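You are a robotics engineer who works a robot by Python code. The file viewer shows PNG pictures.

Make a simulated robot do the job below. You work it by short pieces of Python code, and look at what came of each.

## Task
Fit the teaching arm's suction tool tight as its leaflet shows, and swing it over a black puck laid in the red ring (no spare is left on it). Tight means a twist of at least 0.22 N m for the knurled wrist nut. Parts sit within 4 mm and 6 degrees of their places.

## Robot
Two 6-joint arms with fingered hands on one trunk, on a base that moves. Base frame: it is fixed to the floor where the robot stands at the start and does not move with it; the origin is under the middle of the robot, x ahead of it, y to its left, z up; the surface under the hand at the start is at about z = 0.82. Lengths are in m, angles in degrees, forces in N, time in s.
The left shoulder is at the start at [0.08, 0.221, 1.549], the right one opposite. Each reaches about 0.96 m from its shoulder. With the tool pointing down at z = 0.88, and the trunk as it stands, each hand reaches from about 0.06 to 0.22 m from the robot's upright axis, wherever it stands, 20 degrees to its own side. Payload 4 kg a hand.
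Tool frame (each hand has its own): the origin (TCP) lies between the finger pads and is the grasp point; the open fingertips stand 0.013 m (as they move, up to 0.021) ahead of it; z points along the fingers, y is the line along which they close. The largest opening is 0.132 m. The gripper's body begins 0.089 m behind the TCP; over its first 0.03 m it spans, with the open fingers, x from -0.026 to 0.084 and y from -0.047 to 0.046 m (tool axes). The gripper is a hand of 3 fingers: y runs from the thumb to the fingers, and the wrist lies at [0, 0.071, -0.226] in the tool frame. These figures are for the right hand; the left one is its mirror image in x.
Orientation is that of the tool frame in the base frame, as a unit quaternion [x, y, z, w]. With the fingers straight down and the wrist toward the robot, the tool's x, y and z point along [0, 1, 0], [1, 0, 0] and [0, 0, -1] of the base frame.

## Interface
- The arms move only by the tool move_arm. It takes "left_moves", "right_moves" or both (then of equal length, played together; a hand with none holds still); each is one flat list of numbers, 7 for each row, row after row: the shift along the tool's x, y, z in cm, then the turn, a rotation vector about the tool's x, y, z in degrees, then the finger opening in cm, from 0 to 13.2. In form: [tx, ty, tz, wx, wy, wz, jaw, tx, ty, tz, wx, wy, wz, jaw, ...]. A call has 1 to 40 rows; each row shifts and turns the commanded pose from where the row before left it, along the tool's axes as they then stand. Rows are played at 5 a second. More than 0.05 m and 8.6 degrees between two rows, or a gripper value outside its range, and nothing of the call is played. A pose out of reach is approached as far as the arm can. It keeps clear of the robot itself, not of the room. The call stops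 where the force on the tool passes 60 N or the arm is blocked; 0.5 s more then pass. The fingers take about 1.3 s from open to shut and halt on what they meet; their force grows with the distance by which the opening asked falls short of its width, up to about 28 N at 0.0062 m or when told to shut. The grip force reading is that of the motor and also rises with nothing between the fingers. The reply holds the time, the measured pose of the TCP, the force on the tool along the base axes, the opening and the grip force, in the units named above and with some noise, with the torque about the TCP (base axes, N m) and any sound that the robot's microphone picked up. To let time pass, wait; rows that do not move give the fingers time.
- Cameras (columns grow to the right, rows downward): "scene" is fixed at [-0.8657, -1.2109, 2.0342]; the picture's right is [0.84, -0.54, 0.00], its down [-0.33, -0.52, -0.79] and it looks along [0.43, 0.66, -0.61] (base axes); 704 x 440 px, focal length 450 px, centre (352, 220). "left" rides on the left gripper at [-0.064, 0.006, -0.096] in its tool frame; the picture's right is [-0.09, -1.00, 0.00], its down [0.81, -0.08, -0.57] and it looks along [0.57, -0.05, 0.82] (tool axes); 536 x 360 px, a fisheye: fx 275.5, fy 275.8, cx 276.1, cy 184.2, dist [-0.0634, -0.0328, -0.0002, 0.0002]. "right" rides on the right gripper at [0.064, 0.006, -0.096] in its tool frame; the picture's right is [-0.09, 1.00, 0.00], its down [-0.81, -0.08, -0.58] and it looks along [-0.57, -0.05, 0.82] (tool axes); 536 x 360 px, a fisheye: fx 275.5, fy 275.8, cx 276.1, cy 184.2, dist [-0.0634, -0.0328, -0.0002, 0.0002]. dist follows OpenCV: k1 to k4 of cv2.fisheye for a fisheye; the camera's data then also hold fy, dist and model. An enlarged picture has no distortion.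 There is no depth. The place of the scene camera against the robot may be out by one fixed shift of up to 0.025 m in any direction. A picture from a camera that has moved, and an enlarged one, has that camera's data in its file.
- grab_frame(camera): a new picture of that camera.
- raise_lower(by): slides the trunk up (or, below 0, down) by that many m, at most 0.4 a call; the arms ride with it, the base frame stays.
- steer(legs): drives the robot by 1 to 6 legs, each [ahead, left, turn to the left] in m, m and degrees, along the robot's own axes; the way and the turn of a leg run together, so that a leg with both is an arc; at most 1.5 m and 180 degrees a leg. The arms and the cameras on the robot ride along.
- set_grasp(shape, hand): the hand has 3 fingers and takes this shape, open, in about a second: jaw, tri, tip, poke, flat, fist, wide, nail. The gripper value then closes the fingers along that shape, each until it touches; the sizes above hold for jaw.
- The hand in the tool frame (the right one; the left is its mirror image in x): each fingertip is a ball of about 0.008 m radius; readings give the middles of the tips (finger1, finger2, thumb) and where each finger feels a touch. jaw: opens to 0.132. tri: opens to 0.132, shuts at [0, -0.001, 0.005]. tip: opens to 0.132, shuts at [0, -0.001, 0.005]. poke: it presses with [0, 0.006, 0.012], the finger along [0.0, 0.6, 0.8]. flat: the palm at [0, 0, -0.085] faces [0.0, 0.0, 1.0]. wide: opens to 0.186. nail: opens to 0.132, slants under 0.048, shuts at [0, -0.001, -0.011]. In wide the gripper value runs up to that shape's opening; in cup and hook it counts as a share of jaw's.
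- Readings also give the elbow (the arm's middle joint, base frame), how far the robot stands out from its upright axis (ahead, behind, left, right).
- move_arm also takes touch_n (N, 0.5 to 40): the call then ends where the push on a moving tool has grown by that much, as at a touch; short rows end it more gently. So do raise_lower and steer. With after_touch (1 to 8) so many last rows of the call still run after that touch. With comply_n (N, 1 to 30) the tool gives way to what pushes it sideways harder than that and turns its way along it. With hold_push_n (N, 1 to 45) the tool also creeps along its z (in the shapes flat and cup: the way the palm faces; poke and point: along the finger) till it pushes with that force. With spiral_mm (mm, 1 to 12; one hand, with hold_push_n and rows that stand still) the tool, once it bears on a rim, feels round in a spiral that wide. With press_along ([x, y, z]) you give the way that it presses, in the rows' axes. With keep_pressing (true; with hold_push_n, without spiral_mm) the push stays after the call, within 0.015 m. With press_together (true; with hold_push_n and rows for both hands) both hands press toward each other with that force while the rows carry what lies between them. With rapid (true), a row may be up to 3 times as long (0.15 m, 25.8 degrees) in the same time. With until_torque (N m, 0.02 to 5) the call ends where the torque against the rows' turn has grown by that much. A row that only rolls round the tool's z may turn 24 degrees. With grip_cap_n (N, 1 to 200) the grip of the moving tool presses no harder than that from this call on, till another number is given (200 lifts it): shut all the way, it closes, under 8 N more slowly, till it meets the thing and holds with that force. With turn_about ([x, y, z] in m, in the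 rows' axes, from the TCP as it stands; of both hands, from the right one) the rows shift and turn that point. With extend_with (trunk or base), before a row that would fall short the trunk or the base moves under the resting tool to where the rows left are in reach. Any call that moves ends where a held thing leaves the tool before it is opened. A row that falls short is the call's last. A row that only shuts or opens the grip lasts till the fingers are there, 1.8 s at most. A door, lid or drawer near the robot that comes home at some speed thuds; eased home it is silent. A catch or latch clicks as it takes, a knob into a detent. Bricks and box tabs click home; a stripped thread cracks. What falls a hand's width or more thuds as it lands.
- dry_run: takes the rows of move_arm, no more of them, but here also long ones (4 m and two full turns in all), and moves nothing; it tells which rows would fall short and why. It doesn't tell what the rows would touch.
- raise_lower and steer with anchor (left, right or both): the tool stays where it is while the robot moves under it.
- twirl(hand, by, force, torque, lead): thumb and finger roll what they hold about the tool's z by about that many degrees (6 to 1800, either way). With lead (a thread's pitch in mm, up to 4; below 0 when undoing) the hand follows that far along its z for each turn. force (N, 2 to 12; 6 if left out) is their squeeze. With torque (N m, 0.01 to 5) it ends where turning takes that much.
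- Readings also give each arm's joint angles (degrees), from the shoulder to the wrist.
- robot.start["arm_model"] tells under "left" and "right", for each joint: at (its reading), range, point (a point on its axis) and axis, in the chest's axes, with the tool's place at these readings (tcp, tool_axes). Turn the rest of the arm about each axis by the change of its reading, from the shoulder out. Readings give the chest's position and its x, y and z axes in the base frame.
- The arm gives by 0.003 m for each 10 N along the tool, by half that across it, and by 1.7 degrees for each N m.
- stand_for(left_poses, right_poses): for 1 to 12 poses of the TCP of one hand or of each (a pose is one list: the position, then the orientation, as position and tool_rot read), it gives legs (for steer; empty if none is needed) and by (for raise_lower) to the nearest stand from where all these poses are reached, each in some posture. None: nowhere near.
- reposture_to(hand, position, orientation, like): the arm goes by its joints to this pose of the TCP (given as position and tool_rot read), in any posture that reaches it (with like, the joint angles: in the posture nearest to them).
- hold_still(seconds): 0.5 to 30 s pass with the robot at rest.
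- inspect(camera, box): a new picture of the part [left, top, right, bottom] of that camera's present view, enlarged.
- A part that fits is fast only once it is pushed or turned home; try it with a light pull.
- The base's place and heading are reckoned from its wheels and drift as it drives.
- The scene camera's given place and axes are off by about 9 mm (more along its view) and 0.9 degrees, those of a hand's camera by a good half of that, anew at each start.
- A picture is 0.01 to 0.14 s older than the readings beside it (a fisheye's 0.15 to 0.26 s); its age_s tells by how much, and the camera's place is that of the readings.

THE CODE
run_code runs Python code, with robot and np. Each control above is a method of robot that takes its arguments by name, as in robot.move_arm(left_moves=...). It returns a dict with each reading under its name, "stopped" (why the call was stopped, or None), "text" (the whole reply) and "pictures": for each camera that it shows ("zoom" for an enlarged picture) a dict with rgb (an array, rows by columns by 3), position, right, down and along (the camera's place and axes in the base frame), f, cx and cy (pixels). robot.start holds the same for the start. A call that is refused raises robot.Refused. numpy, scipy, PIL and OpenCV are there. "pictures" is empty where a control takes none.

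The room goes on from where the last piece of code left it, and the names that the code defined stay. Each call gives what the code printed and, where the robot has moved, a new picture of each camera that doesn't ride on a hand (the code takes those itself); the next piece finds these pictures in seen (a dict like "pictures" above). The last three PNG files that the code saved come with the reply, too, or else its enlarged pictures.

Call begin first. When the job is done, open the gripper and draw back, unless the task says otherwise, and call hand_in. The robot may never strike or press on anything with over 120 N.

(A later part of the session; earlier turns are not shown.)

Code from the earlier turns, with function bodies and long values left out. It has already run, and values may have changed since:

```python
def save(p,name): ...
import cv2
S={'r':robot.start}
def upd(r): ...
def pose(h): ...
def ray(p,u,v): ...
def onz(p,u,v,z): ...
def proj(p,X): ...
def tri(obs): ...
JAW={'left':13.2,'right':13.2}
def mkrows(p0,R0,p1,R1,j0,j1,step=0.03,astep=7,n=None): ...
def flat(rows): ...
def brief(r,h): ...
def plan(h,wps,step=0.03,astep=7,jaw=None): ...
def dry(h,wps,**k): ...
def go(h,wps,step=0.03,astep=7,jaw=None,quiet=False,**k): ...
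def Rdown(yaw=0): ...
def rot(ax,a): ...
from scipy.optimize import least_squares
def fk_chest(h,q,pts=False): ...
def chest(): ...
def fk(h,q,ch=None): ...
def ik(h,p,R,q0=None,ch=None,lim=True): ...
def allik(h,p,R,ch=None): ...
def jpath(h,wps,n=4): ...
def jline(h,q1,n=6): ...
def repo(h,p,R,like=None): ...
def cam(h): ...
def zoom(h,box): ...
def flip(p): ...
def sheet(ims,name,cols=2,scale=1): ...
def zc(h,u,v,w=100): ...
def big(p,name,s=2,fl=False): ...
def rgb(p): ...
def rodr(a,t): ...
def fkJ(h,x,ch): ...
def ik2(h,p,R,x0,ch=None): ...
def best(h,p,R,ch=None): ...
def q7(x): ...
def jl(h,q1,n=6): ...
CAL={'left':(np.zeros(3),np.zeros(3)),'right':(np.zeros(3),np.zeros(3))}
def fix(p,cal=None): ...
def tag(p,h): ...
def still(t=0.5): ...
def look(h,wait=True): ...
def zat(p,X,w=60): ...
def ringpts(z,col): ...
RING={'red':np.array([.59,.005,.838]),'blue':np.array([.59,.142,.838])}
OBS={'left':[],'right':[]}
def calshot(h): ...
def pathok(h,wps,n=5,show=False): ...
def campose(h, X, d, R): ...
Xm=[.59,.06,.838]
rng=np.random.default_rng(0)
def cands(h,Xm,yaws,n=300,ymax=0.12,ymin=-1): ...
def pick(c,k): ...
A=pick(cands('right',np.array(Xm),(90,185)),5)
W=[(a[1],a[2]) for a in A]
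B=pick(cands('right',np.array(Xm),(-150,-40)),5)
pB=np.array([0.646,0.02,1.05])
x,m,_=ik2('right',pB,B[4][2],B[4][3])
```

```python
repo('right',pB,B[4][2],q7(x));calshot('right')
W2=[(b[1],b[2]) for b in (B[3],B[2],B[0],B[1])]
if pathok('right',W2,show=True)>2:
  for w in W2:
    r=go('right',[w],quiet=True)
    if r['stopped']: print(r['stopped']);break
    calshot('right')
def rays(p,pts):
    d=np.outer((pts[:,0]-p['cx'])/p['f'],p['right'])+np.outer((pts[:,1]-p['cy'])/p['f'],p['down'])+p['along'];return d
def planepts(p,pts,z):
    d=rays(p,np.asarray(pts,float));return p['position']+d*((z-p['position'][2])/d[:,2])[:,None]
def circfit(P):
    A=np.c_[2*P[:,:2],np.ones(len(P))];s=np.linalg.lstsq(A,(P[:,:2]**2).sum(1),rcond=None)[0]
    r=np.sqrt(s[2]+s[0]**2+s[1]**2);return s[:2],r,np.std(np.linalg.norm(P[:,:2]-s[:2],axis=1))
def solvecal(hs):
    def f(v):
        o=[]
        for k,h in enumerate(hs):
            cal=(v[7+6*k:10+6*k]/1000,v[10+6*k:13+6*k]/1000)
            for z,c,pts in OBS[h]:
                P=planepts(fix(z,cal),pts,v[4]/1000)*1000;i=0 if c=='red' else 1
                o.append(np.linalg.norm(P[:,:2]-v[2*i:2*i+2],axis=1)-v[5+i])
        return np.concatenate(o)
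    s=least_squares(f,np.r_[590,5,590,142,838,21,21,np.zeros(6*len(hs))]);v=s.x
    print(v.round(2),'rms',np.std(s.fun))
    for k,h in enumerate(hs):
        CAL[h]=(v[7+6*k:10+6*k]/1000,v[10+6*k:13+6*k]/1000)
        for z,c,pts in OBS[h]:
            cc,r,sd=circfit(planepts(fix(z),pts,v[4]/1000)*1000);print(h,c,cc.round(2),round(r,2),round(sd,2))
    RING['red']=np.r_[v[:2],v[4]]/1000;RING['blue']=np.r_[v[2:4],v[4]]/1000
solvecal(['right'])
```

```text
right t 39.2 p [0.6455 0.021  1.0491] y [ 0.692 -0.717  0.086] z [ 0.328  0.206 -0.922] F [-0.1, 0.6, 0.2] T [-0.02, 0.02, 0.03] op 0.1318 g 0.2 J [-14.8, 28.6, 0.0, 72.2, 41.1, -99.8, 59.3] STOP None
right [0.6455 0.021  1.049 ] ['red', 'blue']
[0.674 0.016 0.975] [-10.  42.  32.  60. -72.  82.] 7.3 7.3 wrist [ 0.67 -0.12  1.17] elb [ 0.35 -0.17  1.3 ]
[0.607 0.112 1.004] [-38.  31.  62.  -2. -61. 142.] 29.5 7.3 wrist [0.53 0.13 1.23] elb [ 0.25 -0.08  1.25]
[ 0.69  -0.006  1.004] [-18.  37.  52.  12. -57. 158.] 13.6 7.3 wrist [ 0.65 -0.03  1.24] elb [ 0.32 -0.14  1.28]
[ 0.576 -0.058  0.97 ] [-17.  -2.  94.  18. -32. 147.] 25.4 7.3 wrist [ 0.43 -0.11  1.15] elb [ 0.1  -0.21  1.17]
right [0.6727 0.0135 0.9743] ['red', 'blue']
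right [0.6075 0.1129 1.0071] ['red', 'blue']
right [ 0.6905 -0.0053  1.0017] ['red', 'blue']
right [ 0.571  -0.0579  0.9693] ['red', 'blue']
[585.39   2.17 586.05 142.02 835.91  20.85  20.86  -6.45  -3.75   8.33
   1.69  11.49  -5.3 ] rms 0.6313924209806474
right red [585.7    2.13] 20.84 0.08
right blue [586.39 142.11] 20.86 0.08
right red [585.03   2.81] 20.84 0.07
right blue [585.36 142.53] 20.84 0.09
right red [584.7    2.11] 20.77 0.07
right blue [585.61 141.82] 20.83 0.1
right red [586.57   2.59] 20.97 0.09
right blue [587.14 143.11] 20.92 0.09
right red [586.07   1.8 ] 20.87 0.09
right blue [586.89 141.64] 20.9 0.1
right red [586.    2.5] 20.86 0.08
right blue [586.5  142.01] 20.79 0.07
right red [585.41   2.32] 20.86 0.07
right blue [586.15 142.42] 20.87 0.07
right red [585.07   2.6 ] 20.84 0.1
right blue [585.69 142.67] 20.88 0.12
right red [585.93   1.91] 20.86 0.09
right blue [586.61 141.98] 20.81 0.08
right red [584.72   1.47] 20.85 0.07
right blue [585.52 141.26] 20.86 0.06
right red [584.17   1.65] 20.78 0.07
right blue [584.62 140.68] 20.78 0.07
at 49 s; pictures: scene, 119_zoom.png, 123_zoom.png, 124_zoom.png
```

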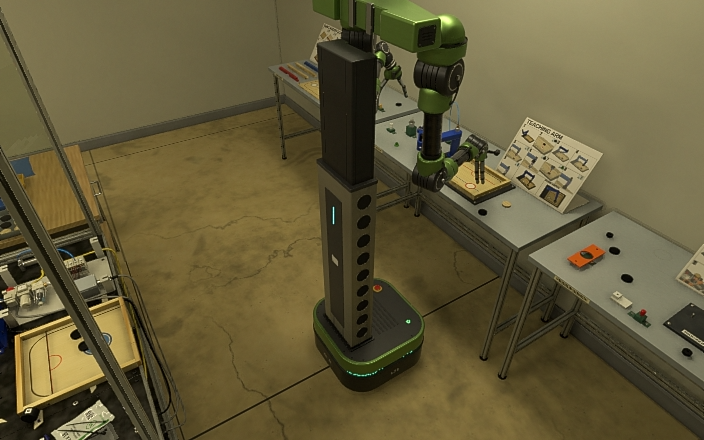

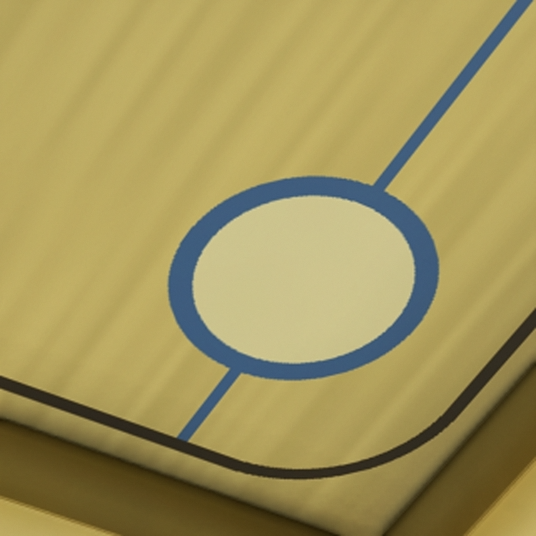

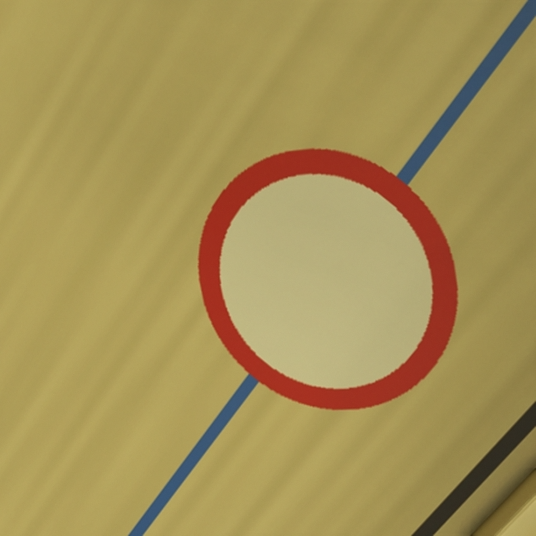

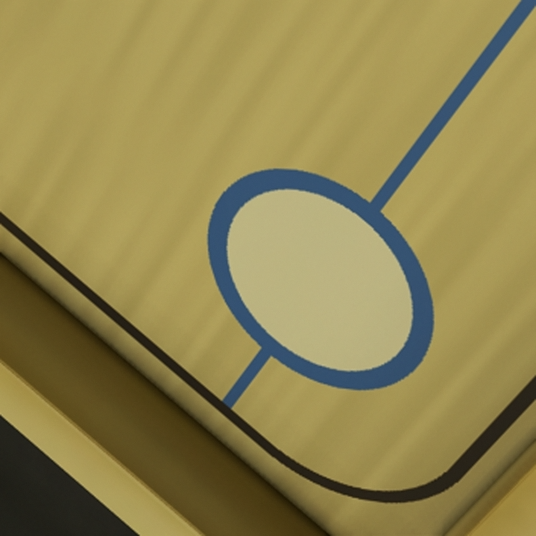

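```python
w=[([0.53,-0.16,0.96],Rdown(-110))]
print(pathok('right',w,show=True));go('right',w)
def jaw(h,j,n=2,quiet=False,**k):
    JAW[h]=j;r=upd(robot.move_arm(**{h+'_moves':[0,0,0,0,0,0,j]*n},**k))
    if not quiet: print(h,'jaw',j,'op',r[h+'_opening'],'g',r[h+'_grip_force'],'tips',r[h+'_fingertips'],'F',r[h+'_ft_force'],r['stopped'])
    return r
Rp=look('right');big(Rp,'a.png')
zp1=zat(Rp,[.495,-.17,.83],90);save(zp1,'b.png')
ims=[]
for sh in ('jaw','tri','tip','nail'):
    r=upd(robot.set_grasp(shape=sh,hand='right'));print(sh)
    for j in (9,6,4,2,1):
        r=jaw('right',j,3)
        if j==2:
            p=look('right');m=rgb(p).copy()
            m=cv2.resize(m,None,fx=2,fy=2,interpolation=cv2.INTER_CUBIC)
            for t in r['right_fingertips']:
                X=p['P']+p['R']@np.array(t);u,v=proj(p,X);rr=0.008/np.linalg.norm(X-p['position'])*275
                cv2.circle(m,(int(u*2),int(v*2)),int(rr*2),(255,0,0),1)
            ims.append(m)
sheet(ims,'c.png',2,0.75)
print(r['text'])
```

```text
[ 0.53 -0.16  0.96] [  1.   7.  90.  38. -83. 109.] 31.8 31.8 wrist [ 0.51 -0.23  1.19] elb [ 0.16 -0.22  1.18]
31.75726888873882
right t 51.3 p [ 0.5313 -0.1614  0.9613] y [-0.341 -0.94   0.   ] z [ 0. -0. -1.] F [-0.3, -0.8, 0.3] T [-0.01, -0.01, 0.02] op 0.1318 g 0.1 J [1.1, 6.6, 0.0, 90.8, 37.9, -83.9, 109.1] STOP None
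jaw
right jaw 9 op 0.0905 g 0.1 tips [[0.0118, 0.0536, 0.0055], [-0.0123, 0.0527, 0.0051], [0.0001, -0.0541, 0.0033]] F [-0.1, -0.1, 0.0] None
right jaw 6 op 0.0591 g 0.2 tips [[0.0119, 0.0365, 0.0047], [-0.0123, 0.0369, 0.0047], [-0.0004, -0.039, 0.0044]] F [-0.2, 0.0, 0.3] None
right jaw 4 op 0.0382 g 0.0 tips [[0.012, 0.0273, 0.0058], [-0.012, 0.028, 0.0057], [-0.0002, -0.0283, 0.0041]] F [-0.2, -0.3, -0.2] None
right jaw 2 op 0.02 g 0.1 tips [[0.0121, 0.0174, 0.0055], [-0.0119, 0.0171, 0.0046], [0.0, -0.0188, 0.0038]] F [0.3, 0.1, -0.3] None
right jaw 1 op 0.0105 g 0.0 tips [[0.0117, 0.013, 0.0048], [-0.0121, 0.0133, 0.0047], [0.0002, -0.0147, 0.0038]] F [-1.0, -0.1, 0.6] None
tri
right jaw 9 op 0.0892 g 0.1 tips [[0.0126, 0.0529, 0.0048], [-0.0118, 0.0531, 0.0048], [0.0002, -0.0538, 0.0034]] F [0.0, 0.4, -0.3] None
right jaw 6 op 0.0589 g 0.0 tips [[0.0124, 0.0367, 0.0051], [-0.0113, 0.0367, 0.0053], [-0.0002, -0.0389, 0.0043]] F [0.8, -1.0, -0.4] None
right jaw 4 op 0.0406 g 0.1 tips [[0.0121, 0.0268, 0.0056], [-0.0119, 0.0279, 0.005], [0.0, -0.0295, 0.0043]] F [0.0, -0.5, 0.1] None
right jaw 2 op 0.0211 g 0.1 tips [[0.0123, 0.0183, 0.0054], [-0.0119, 0.018, 0.0046], [0.0, -0.0193, 0.004]] F [-0.2, -0.1, 0.0] None
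right jaw 1 op 0.0102 g 0.0 tips [[0.0113, 0.014, 0.0061], [-0.0127, 0.0131, 0.005], [-0.0002, -0.0128, 0.0039]] F [-0.8, 0.4, 0.3] None
tip
right jaw 9 op 0.0906 g 0.0 tips [[0.0119, 0.0535, 0.0054], [-0.0121, 0.0534, 0.0047], [0.0006, -0.0537, 0.0033]] F [-0.6, 0.6, -0.3] None
right jaw 6 op 0.0594 g 0.1 tips [[0.012, 0.037, 0.0056], [-0.0118, 0.036, 0.005], [0.0004, -0.0387, 0.0038]] F [-1.0, 0.1, 0.0] None
right jaw 4 op 0.0397 g 0.0 tips [[0.0119, 0.0272, 0.0045], [-0.0125, 0.0269, 0.0045], [0.0004, -0.0291, 0.0034]] F [-0.9, -0.2, 0.4] None
right jaw 2 op 0.0202 g 0.0 tips [[0.0121, 0.0181, 0.0061], [-0.0123, 0.0176, 0.006], [0.0, -0.0201, 0.0047]] F [-0.2, 0.4, 0.3] None
right jaw 1 op 0.0105 g 0.1 tips [[0.0124, 0.012, 0.0058], [-0.0125, 0.0123, 0.0046], [-0.0001, -0.0142, 0.0043]] F [-0.4, -0.4, -0.1] None
nail
right jaw 9 op 0.0906 g 0.1 tips [[0.0118, 0.0527, 0.0048], [-0.0123, 0.0528, 0.0047], [0.0004, -0.0544, 0.0045]] F [1.0, 1.3, 0.0] None
right jaw 6 op 0.0603 g 0.0 tips [[0.0124, 0.0369, -0.0029], [-0.0116, 0.0371, -0.0021], [0.0004, -0.0379, -0.0047]] F [-0.1, 0.3, 0.5] None
right jaw 4 op 0.04 g 0.0 tips [[0.0119, 0.0282, -0.012], [-0.0125, 0.0281, -0.011], [0.0008, -0.0294, -0.0122]] F [0.0, 0.1, -0.2] None
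right jaw 2 op 0.0197 g 0.1 tips [[0.013, 0.0178, -0.0108], [-0.0129, 0.0181, -0.0113], [0.0, -0.0193, -0.0116]] F [-0.9, 0.2, 0.1] None
right jaw 1 op 0.0106 g 0.1 tips [[0.0123, 0.0131, -0.0108], [-0.0116, 0.0132, -0.0108], [0.0, -0.0141, -0.0122]] F [0.7, -0.7, 0.1] None
clock: 87.4
left_position: [0.5007, 0.5495, 1.1197]
left_tool_rot: [-0.5, 0.866, -0.002, -0.001]
left_ft_force: [0.5, 0.2, 0.0]
left_mean force: [0.19, -0.05, 0.02]
left_torque: [0.01, -0.01, 0.01]
left_opening: 0.1319
left_grip_force: 0.1
left_shape: jaw
left_fingertips: [[-0.0119, 0.0739, 0.0053], [0.0122, 0.0742, 0.0048], [-0.0005, -0.0748, 0.004]]
left_joint angles: [45.6, 24.2, 0.0, 93.4, 39.8, -102.2, 118.5]
left_elbow: [0.2118, 0.3526, 1.2232]
right_position: [0.5314, -0.1615, 0.9612]
right_tool_rot: [0.985, -0.173, -0.001, 0.0]
right_ft_force: [0.7, -0.7, 0.1]
right_mean force: [-0.19, -0.02, -0.07]
right_torque: [0.0, -0.05, 0.03]
right_opening: 0.0106
right_grip_force: 0.1
right_shape: nail
right_fingertips: [[0.0123, 0.0131, -0.0108], [-0.0116, 0.0132, -0.0108], [0.0, -0.0141, -0.0122]]
right_joint angles: [1.1, 6.7, 0.0, 90.8, 37.9, -83.9, 109.1]
right_elbow: [0.1601, -0.2226, 1.1803]
right joints allow a turn about the tool's z of: [50.0, -50.0]
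trunk travel left (down, up): [-0.802, 0.038]
robot x, y, heading: [0.0022, -0.006, 0.1]
stands out: [0.617, 0.29, 0.65, 0.292]
chest position: [0.0035, 0.0008, 1.5496]
chest axes: [[1.0, 0.0, -0.0023], [0.0, 1.0, -0.001], [0.0023, 0.001, 1.0]]
at 87 s; pictures: scene, a.png, b.png, c.png
```

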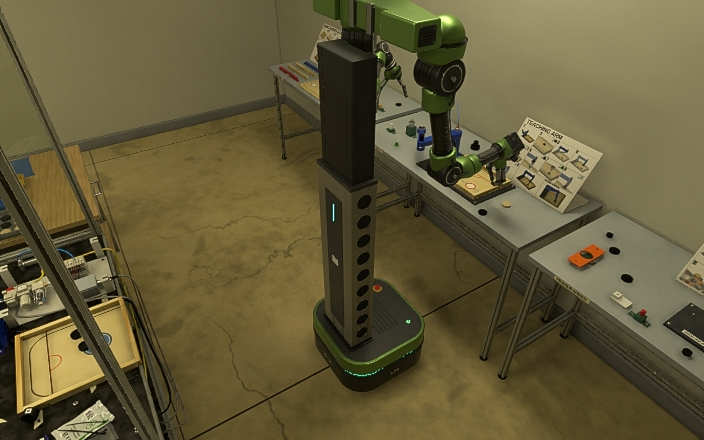

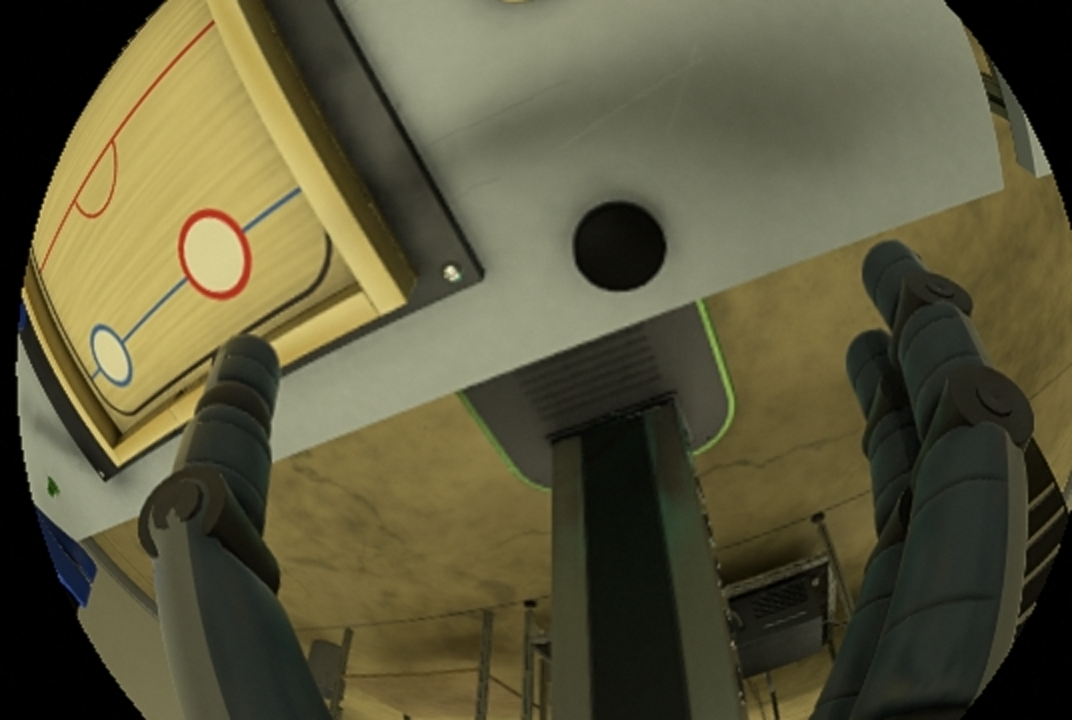

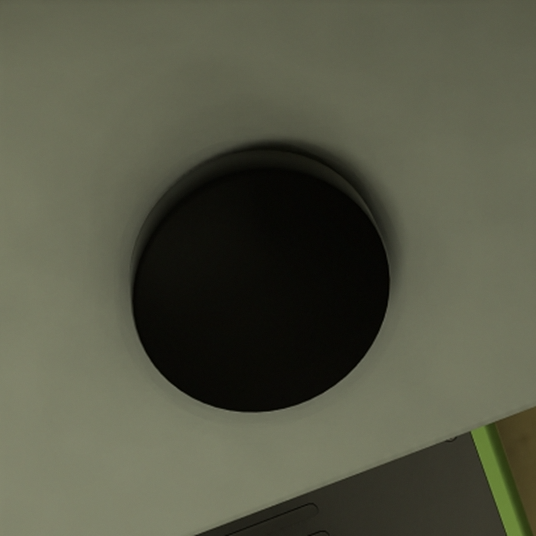

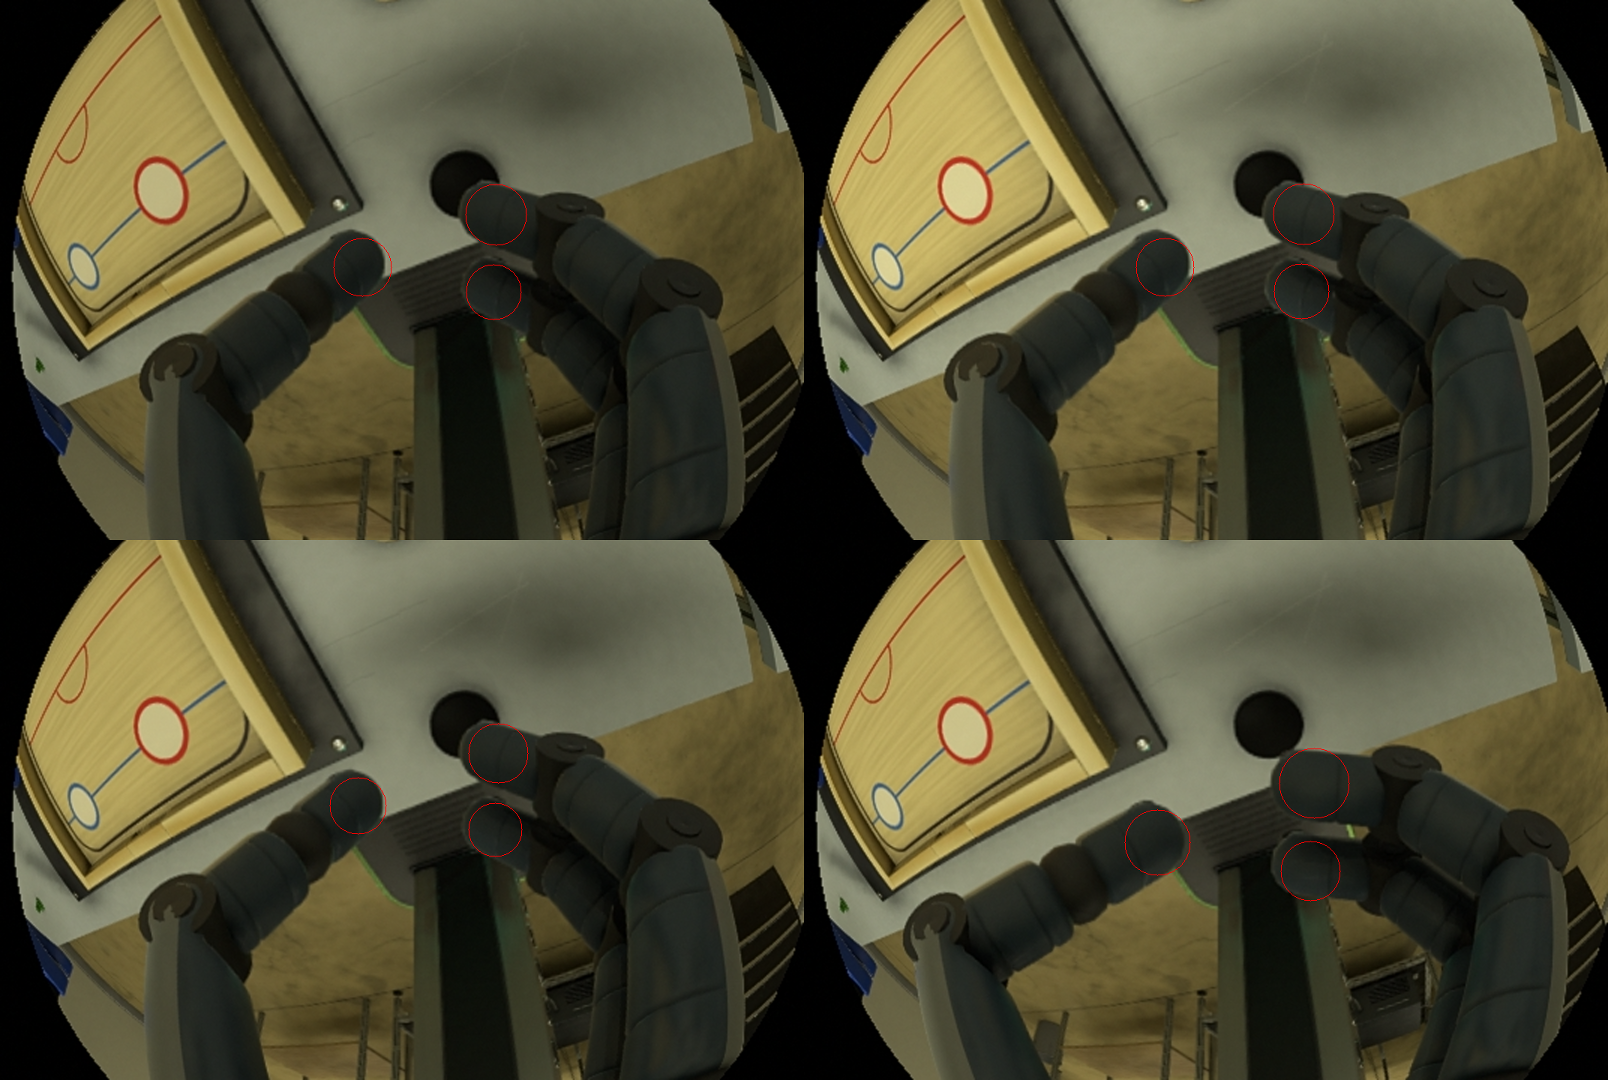

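```python
top=[(133,298),(150,358),(200,399),(251,412),(310,398),(365,353),(389,285),(375,226),(330,181),(270,168),(200,188),(155,233)]
for z in (0.828,0.832,0.836):
    print(z,circfit(planepts(zp1,top,z)*1000))
bot=[(265,149),(220,155),(180,178),(320,160),(360,190)]
c,r_,_=circfit(planepts(zp1,top,0.832)*1000)
for z in (0.816,0.818,0.82,0.822,0.824): print(z,np.linalg.norm(planepts(zp1,bot,z)[:,:2]*1000-c,axis=1))
upd(robot.set_grasp(shape='jaw',hand='right'));JAW['right']=13.2
jaw('right',6.5)
def fine(h,p,R=None,tol=0.0004,n=3,quiet=False,**k):
    for i in range(n):
        r=go(h,[(p,R)],quiet=True,**k)
        if r['stopped']: break
        r=still()
        if np.linalg.norm(pose(h)[0]-p)<tol: break
    if not quiet: brief(r,h)
    return r
PK=np.r_[c/1000,0.832]
print(pathok('right',[(PK+[0,0,0.04],Rdown(-110)),(PK,None),([.585,.002,.9],None),([.585,.002,.85],None)],show=True))
fine('right',PK+[0,0,0.04],Rdown(-110))
Rp=look('right');big(Rp,'a.png');zp2=zat(Rp,PK,130);save(zp2,'b.png')
```

```text
0.828 (array([ 492.5483, -170.6452]), np.float64(20.38727206220105), np.float64(0.14735296978457285))
0.832 (array([ 494.2531, -170.8583]), np.float64(20.02006180628967), np.float64(0.14469888631624842))
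0.836 (array([ 495.9578, -171.0714]), np.float64(19.652851550385808), np.float64(0.14204480284795679))
0.816 [18.068  18.1608 18.2319 19.0413 20.2984]
0.818 [18.6642 18.8055 18.8046 19.4144 20.3685]
0.82 [19.2645 19.4501 19.383  19.8055 20.4673]
0.822 [19.8684 20.0949 19.9667 20.2135 20.5943]
0.824 [20.4757 20.7396 20.5551 20.6376 20.749 ]
right jaw 6.5 op 0.0644 g 0.0 tips [[0.0117, 0.0393, 0.0054], [-0.0117, 0.04, 0.0046], [0.0002, -0.0422, 0.0038]] F [0.0, 0.2, 0.2] None
[ 0.494 -0.171  0.872] [  2.   3.  80.  40. -73.  99.] 41.7 33.5 wrist [ 0.47 -0.24  1.1 ] elb [ 0.14 -0.22  1.18]
[ 0.494 -0.171  0.832] [  2.   5.  70.  41. -68.  94.] 45.5 33.5 wrist [ 0.47 -0.24  1.06] elb [ 0.15 -0.22  1.18]
[0.585 0.002 0.9  ] [-18.  22.  59.  36. -59. 115.] 34.0 33.5 wrist [ 0.56 -0.06  1.13] elb [ 0.25 -0.17  1.22]
[0.585 0.002 0.85 ] [-18.  26.  43.  41. -50. 106.] 18.1 18.1 wrist [ 0.56 -0.06  1.08] elb [ 0.27 -0.16  1.23]
18.12098392398093
right t 94.9 p [ 0.4943 -0.1695  0.8721] y [-0.347 -0.938  0.001] z [ 0.004 -0.003 -1.   ] F [0.0, -0.1, -0.9] T [-0.01, -0.02, 0.01] op 0.0647 g 0.0 J [2.4, 2.1, 0.0, 81.4, 39.6, -73.2, 99.4] STOP None
at 95 s; pictures: scene, a.png, b.png
```

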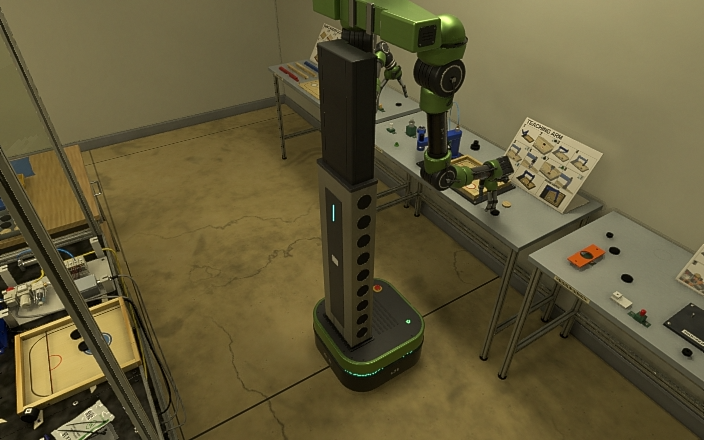

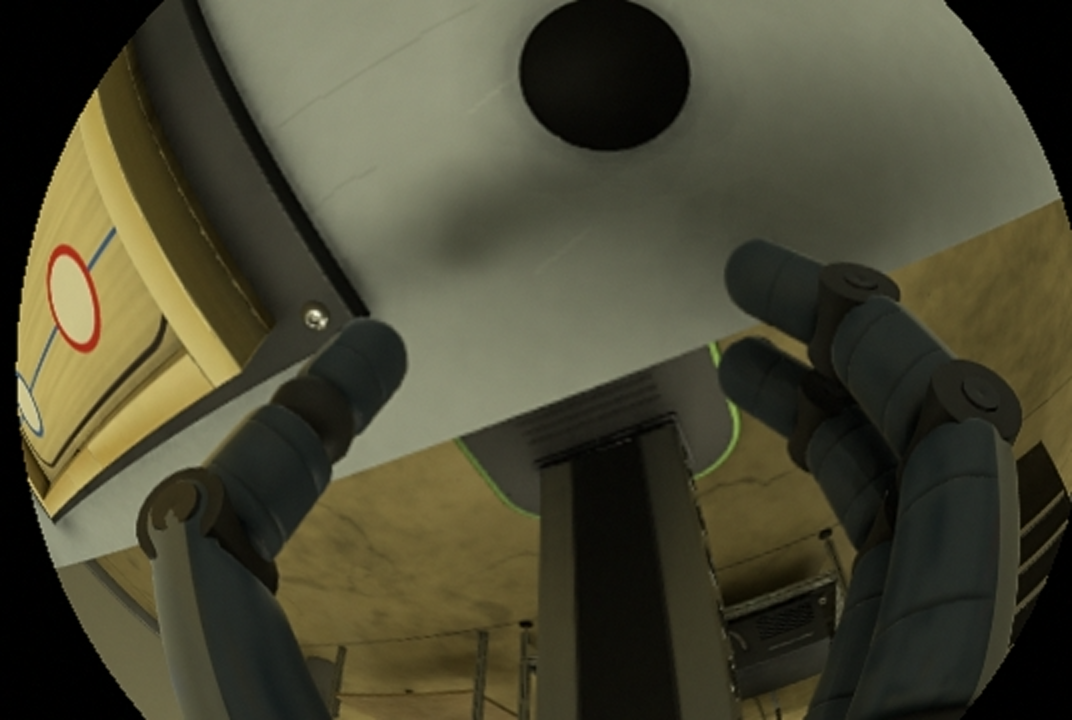

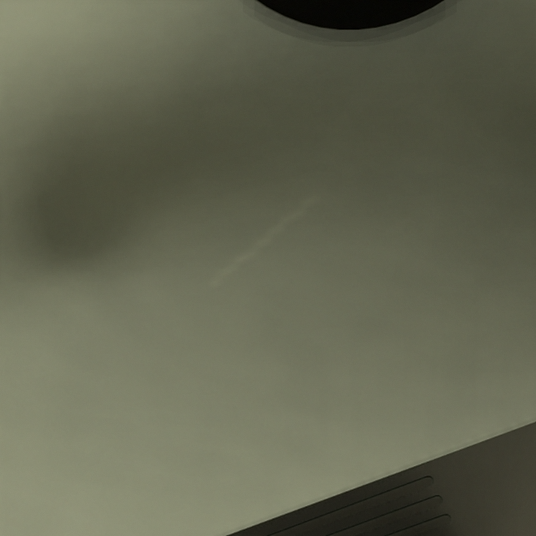

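```python
print(S['r']['text'])
print(onz(Rp,302,37,0.832))
go('right',[([0.55,-0.17,0.93],Rdown(-110))])
Rp=look('right');big(Rp,'a.png')
save(zoom('scene',[440,170,540,235]),'b.png')
```

```text
clock: 95.4
left_position: [0.5007, 0.5495, 1.1197]
left_tool_rot: [-0.5, 0.866, -0.002, -0.001]
left_ft_force: [0.0, 0.6, 0.5]
left_mean force: [0.25, -0.29, 0.03]
left_torque: [0.0, -0.01, -0.01]
left_opening: 0.1319
left_grip_force: 0.0
left_shape: jaw
left_fingertips: [[-0.0119, 0.0739, 0.0053], [0.0122, 0.0742, 0.0048], [-0.0005, -0.0748, 0.004]]
left_joint angles: [45.6, 24.2, 0.0, 93.3, 39.8, -102.2, 118.5]
left_elbow: [0.2118, 0.3526, 1.2232]
right_position: [0.4944, -0.1695, 0.8721]
right_tool_rot: [0.984, -0.176, 0.002, 0.001]
right_ft_force: [0.0, 0.2, 0.1]
right_mean force: [-0.09, -0.18, 0.43]
right_torque: [0.0, -0.03, 0.05]
right_opening: 0.0647
right_grip_force: 0.1
right_shape: jaw
right_fingertips: [[0.0117, 0.0393, 0.0054], [-0.0117, 0.04, 0.0046], [0.0002, -0.0422, 0.0038]]
right_joint angles: [2.4, 2.1, 0.0, 81.4, 39.6, -73.2, 99.4]
right_elbow: [0.1311, -0.2208, 1.1742]
trunk travel left (down, up): [-0.802, 0.038]
robot x, y, heading: [0.0022, -0.006, 0.1]
stands out: [0.58, 0.29, 0.65, 0.298]
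chest position: [0.0033, 0.0008, 1.5496]
chest axes: [[1.0, 0.0, -0.0021], [0.0, 1.0, -0.0009], [0.0021, 0.0009, 1.0]]
[ 0.5376 -0.2012  0.832 ]
right t 97.1 p [ 0.5503 -0.1703  0.9288] y [-0.339 -0.941  0.   ] z [-0.002  0.    -1.   ] F [-0.2, -0.4, 0.0] T [0.01, 0.0, -0.04] op 0.0647 g 0.0 J [2.1, 9.9, 0.0, 81.4, 38.6, -79.7, 104.5] STOP None
at 98 s; pictures: scene, a.png, b.png
```

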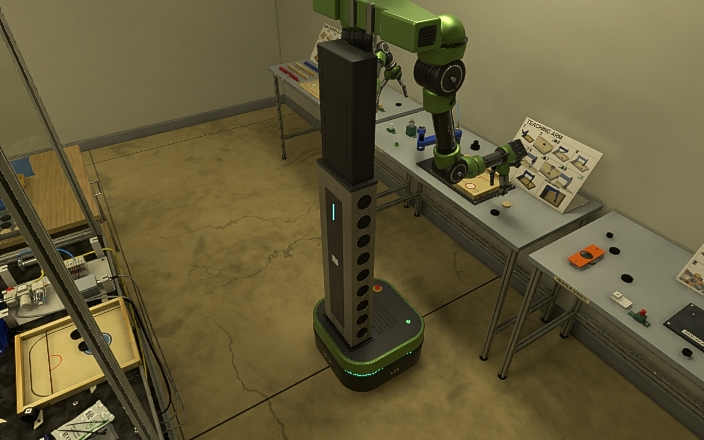

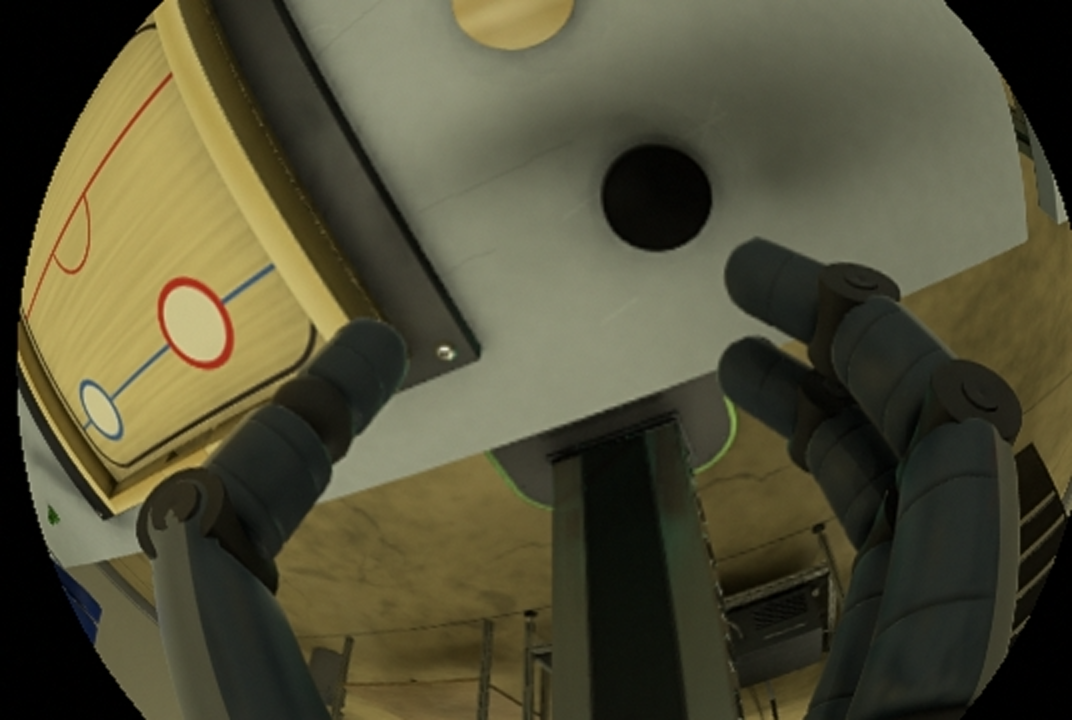

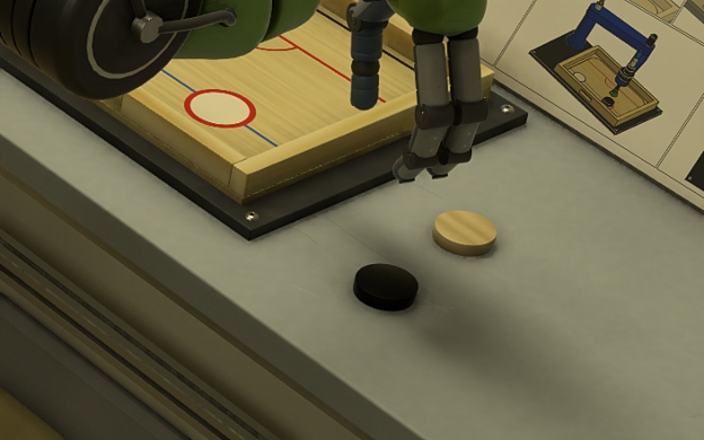

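```python
def findpuck(h,X,ztop,w=130):
    p=look(h);z=zat(p,X,w);m=rgb(z).astype(float).sum(2)
    k=(cv2.GaussianBlur(m,(3,3),0)<75).astype(np.uint8)
    n,lab=cv2.connectedComponents(k);u,v=proj(z,X).astype(int)
    cs,_=cv2.findContours((lab==lab[v,u]).astype(np.uint8),cv2.RETR_EXTERNAL,cv2.CHAIN_APPROX_NONE)
    c=max(cs,key=len)[:,0]+0.5;P=planepts(z,c,ztop);d=P.mean(0)-z['position'];d[2]=0;d/=np.linalg.norm(d)
    P=P[(P-P.mean(0))@d>0.001];cc,r,sd=circfit(P*1000);print('puck',cc,r,sd)
    return np.r_[cc/1000,ztop],z
PK,z=findpuck('right',[.5376,-.2012,.832],.832)
fine('right',PK+[0,0,0.035],Rdown(-110))
PK2,z=findpuck('right',PK,.832,170);save(z,'a.png')
```

```text
puck [ 538.3875 -202.496 ] 19.812840545519514 0.059447080748942914
right t 102.2 p [ 0.539  -0.2033  0.8677] y [-0.344 -0.939 -0.003] z [ 0.004  0.001 -1.   ] F [0.3, 0.0, 0.4] T [0.02, -0.01, 0.01] op 0.0647 g 0.1 J [6.6, 9.9, 0.0, 70.9, 40.7, -74.0, 94.2] STOP None
puck [ 539.4102 -201.7128] 19.614431300362835 0.05618078087212314
at 103 s; pictures: scene, a.png
```

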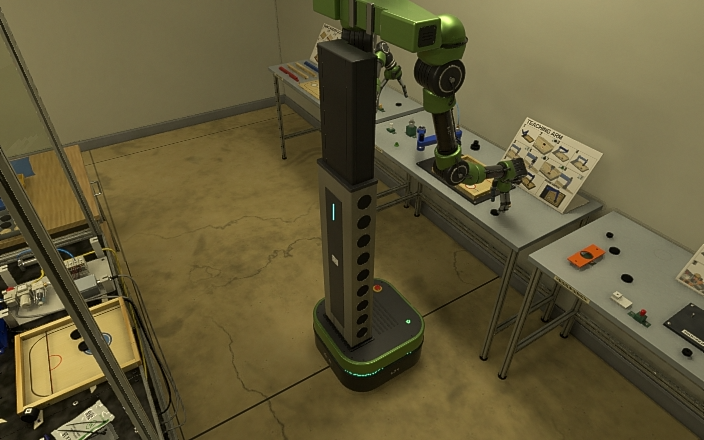

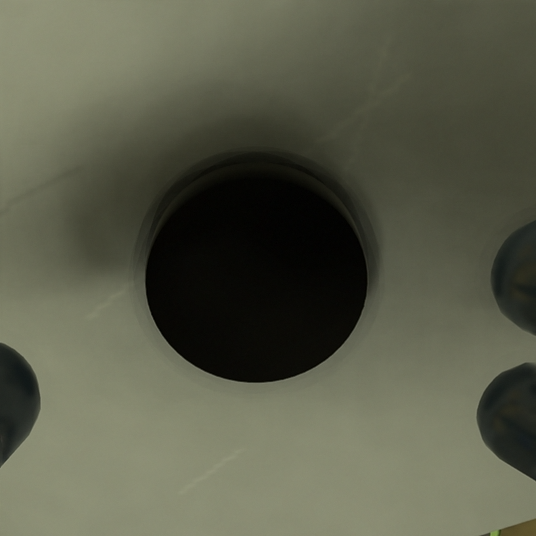

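```python
go('right',[([.5385,-.2012,.845],Rdown(-110))])
r=go('right',[([.5385,-.2012,.829],None)],step=0.002,touch_n=3)
r=still();brief(r,'right');print(r['right_mean force'])
```

```text
right t 103.4 p [ 0.5367 -0.2008  0.8448] y [-0.344 -0.939  0.005] z [-0.009 -0.003 -1.   ] F [0.0, 0.8, 0.0] T [0.04, 0.03, 0.02] op 0.0647 g 0.1 J [6.2, 11.2, 0.0, 65.4, 41.1, -71.1, 92.2] STOP None
right t 105.6 p [ 0.5395 -0.2025  0.8342] y [-0.345 -0.939  0.007] z [-0.007 -0.005 -1.   ] F [-0.5, 0.3, 0.4] T [-0.04, -0.03, 0.03] op 0.0647 g 0.1 J [6.2, 12.5, 0.0, 61.8, 41.6, -69.2, 90.5] STOP stopped in row 8 (right hand): the force on the tool changed by as much as was asked; the commanded pose now lies on the row's line, as far along as the tool got
right t 106.1 p [ 0.5391 -0.2013  0.8345] y [-0.344 -0.939  0.005] z [-0.009 -0.003 -1.   ] F [-0.2, -0.4, 0.3] T [-0.01, -0.01, 0.01] op 0.0648 g 0.0 J [6.2, 12.4, 0.0, 61.8, 41.7, -69.3, 90.4] STOP None
[0.15, 0.0, -0.04]
at 106 s; pictures: scene
```

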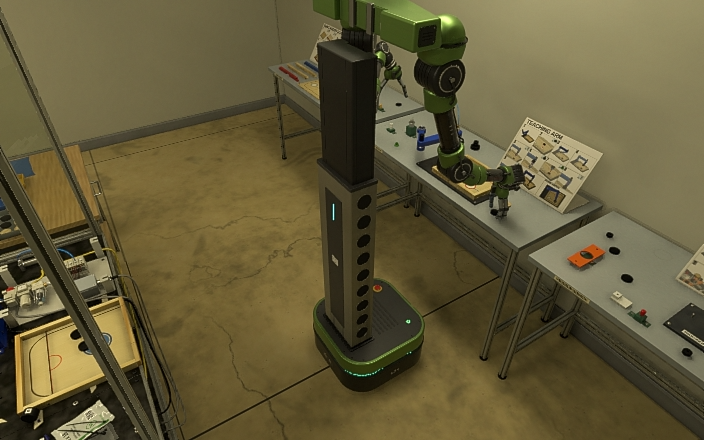

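```python
r=jaw('right',0,4,grip_cap_n=12)
print([ (k,v) for k,v in r.items() if 'touch' in k or 'sound' in k])
p,R=pose('right')
go('right',[(p+[0,0,0.02],None)],step=0.005)
Rp=look('right');big(Rp,'a.png');print(S['r']['right_fingertips'],S['r']['right_opening'])
save(zoom('scene',[470,185,530,225]),'b.png')
```

```text
right jaw 0 op 0.0336 g 11.7 tips [[0.0114, 0.0232, 0.0053], [-0.0124, 0.0258, 0.0048], [0.0003, -0.0255, 0.0041]] F [0.7, 0.0, 2.2] None
[('right_touch', [[0.0078, 0.0175, 0.0065], [-0.0093, 0.0198, 0.0048], [0.0002, -0.0199, 0.0046]])]
right t 109.5 p [ 0.5387 -0.2022  0.8543] y [-0.344 -0.939  0.007] z [-0.009 -0.005 -1.   ] F [-0.1, 0.0, 0.0] T [0.01, -0.02, -0.01] op 0.0333 g 8.5 J [6.4, 11.1, 0.0, 67.0, 40.8, -72.3, 93.0] STOP None
[[0.0114, 0.0232, 0.0053], [-0.0124, 0.0258, 0.0048], [0.0003, -0.0255, 0.0041]] 0.0333
at 110 s; pictures: scene, a.png, b.png
```

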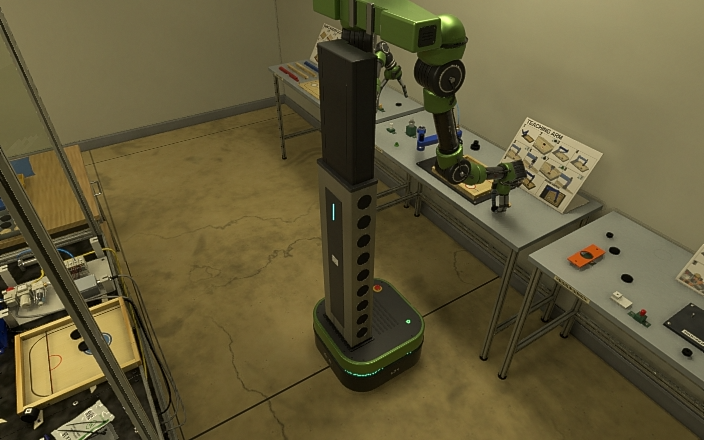

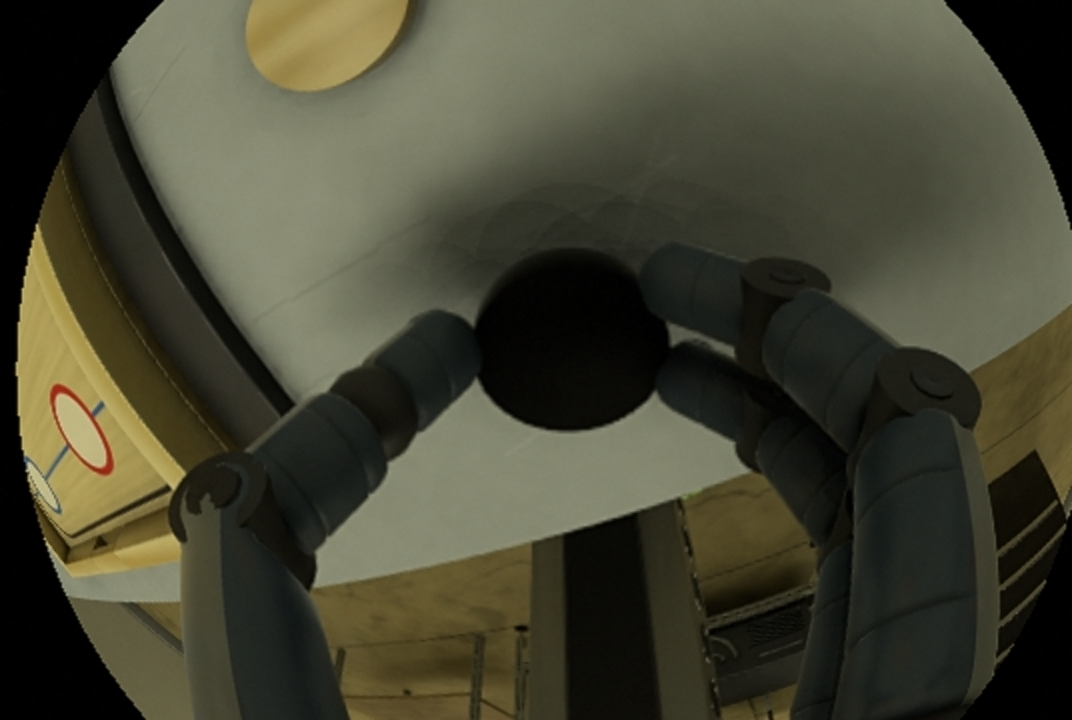

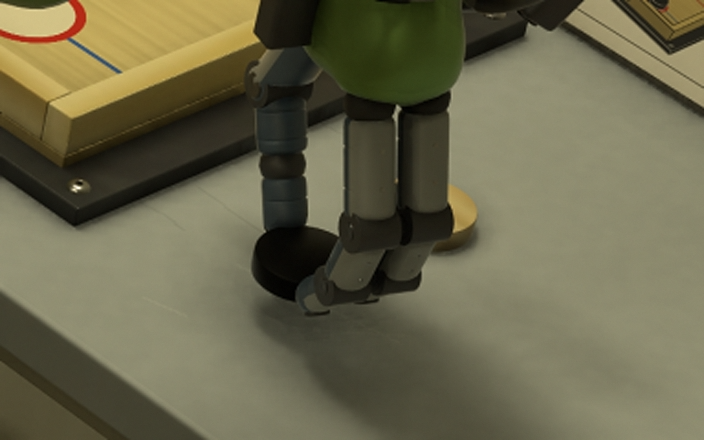

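```python
p,R=pose('right')
go('right',[(p+[0,0,0.05],None),([.5854,.0022,.905],Rdown(-110))],step=0.015)
Rp=look('right');big(Rp,'a.png')
P,R=pose('right')
zq=zat(Rp,P+R@[0,0,.003],130);save(zq,'b.png')
zr=zat(Rp,RING['red'],130);save(zr,'c.png')
pts=ringpts(zr,'red');print(None if pts is None else circfit(planepts(zr,pts,RING['red'][2])*1000))
print(circfit(np.array(S['r']['right_touch'])*1000))
```

```text
right t 114.2 p [ 0.5845 -0.0001  0.9048] y [-0.339 -0.941  0.001] z [-0.004  0.001 -1.   ] F [-0.3, -0.1, -0.1] T [-0.01, -0.01, -0.05] op 0.0333 g 8.8 J [-17.8, 20.4, 0.0, 62.6, 35.7, -61.1, 116.1] STOP None
None
(array([-4.9693,  1.6604]), np.float64(20.782883498418556), np.float64(2.0511601988091347e-15))
at 115 s; pictures: scene, a.png, b.png, c.png
```

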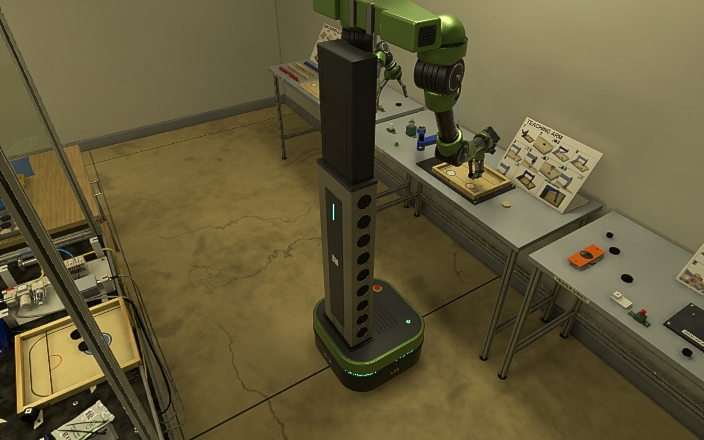

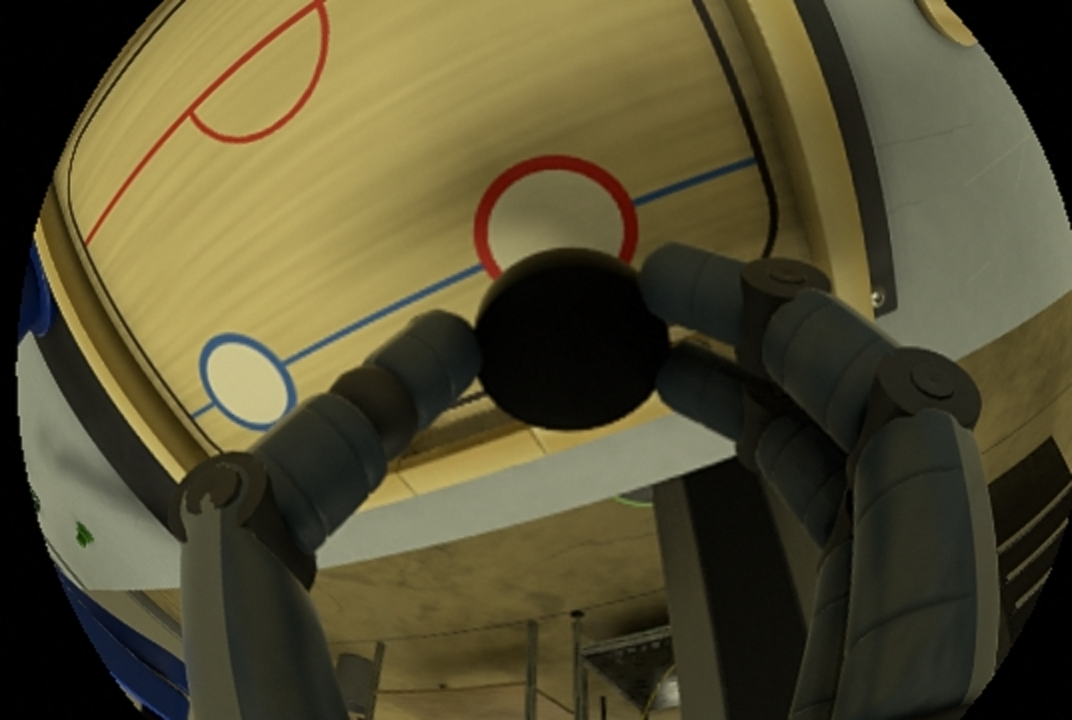

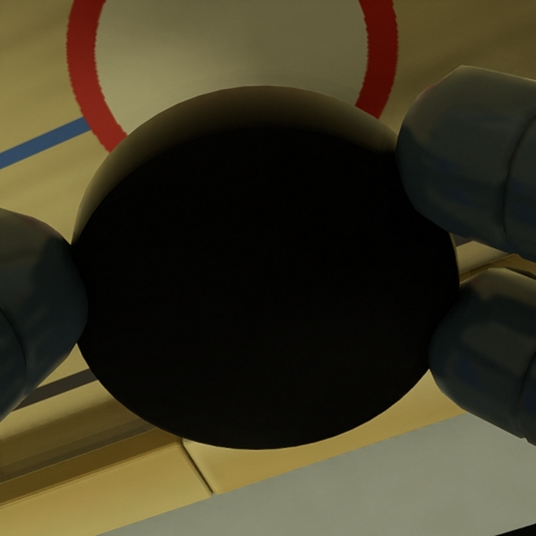

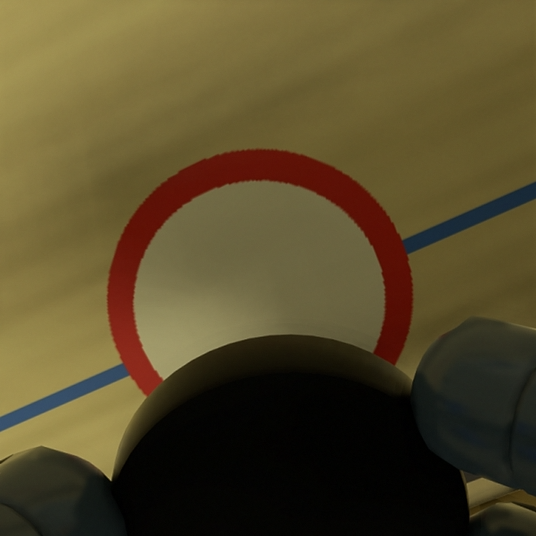

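```python
top=[(78,348),(120,405),(185,438),(260,450),(330,437),(390,406),(428,365),(265,126),(180,143),(110,200),(350,138)]
for dz in (0.002,0.004,0.006):
    c,r_,sd=circfit(planepts(zq,top,P[2]-dz)*1000);print(dz,c,r_,sd,R.T@(np.r_[c/1000,P[2]-dz]-P))
ro=[(107,300),(128,220),(190,164),(262,149),(340,170),(398,232),(413,300),(404,350),(125,368)]
cr,rr,sd=circfit(planepts(zr,ro,RING['red'][2])*1000);print(cr,rr,sd)
c,r_,sd=circfit(planepts(zq,top,P[2]-0.004)*1000);off=np.r_[c/1000-P[:2],0]
print(onz(Rp,405,120,0.836),onz(Rp,230,215,0.836))
tg=np.r_[cr/1000,0.856]-off
fine('right',tg,Rdown(-110))
r=go('right',[(tg-[0,0,0.011],None)],step=0.001,touch_n=2)
r=still();brief(r,'right');print(r['right_mean force'],tg)
big(look('right'),'a.png')
```

```text
0.002 [582.08     1.7974] 19.579492778430446 0.2941625966946512 [-0.0031 -0.0006  0.002 ]
0.004 [580.8418   2.2879] 20.010820878378116 0.30064287661511246 [-0.0044 -0.0006  0.004 ]
0.006 [579.6036   2.7784] 20.442148978319494 0.3071231565357232 [-0.0057 -0.0007  0.006 ]
[583.7114   3.9555] 25.412236000360537 0.08799651475209042
[ 0.5507 -0.0737  0.836 ] [0.5283 0.0702 0.836 ]
right t 119.5 p [0.5889 0.0008 0.855 ] y [-0.344 -0.939 -0.004] z [ 0.001  0.004 -1.   ] F [-0.6, -0.2, -0.5] T [-0.05, -0.01, 0.0] op 0.0339 g 8.6 J [-17.7, 24.8, 0.0, 47.1, 40.3, -52.0, 107.9] STOP None
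right t 122.0 p [0.5864 0.0018 0.8494] y [-0.344 -0.939 -0.002] z [ 0.     0.002 -1.   ] F [-0.5, 0.2, 0.5] T [-0.01, 0.02, -0.01] op 0.0344 g 10.2 J [-17.8, 25.0, 0.0, 45.9, 40.7, -51.2, 107.3] STOP stopped in row 10 (right hand): the force on the tool changed by as much as was asked; the commanded pose now lies on the row's line, as far along as the tool got
right t 122.5 p [0.5849 0.0023 0.8509] y [-0.344 -0.939 -0.004] z [ 0.001  0.004 -1.   ] F [0.2, 0.2, -0.5] T [-0.01, -0.04, 0.04] op 0.0341 g 10.1 J [-17.8, 24.7, 0.0, 46.3, 40.7, -51.3, 107.3] STOP None
[0.27, -0.16, 0.12] [0.5877 0.0019 0.856 ]
at 123 s; pictures: scene, a.png
```

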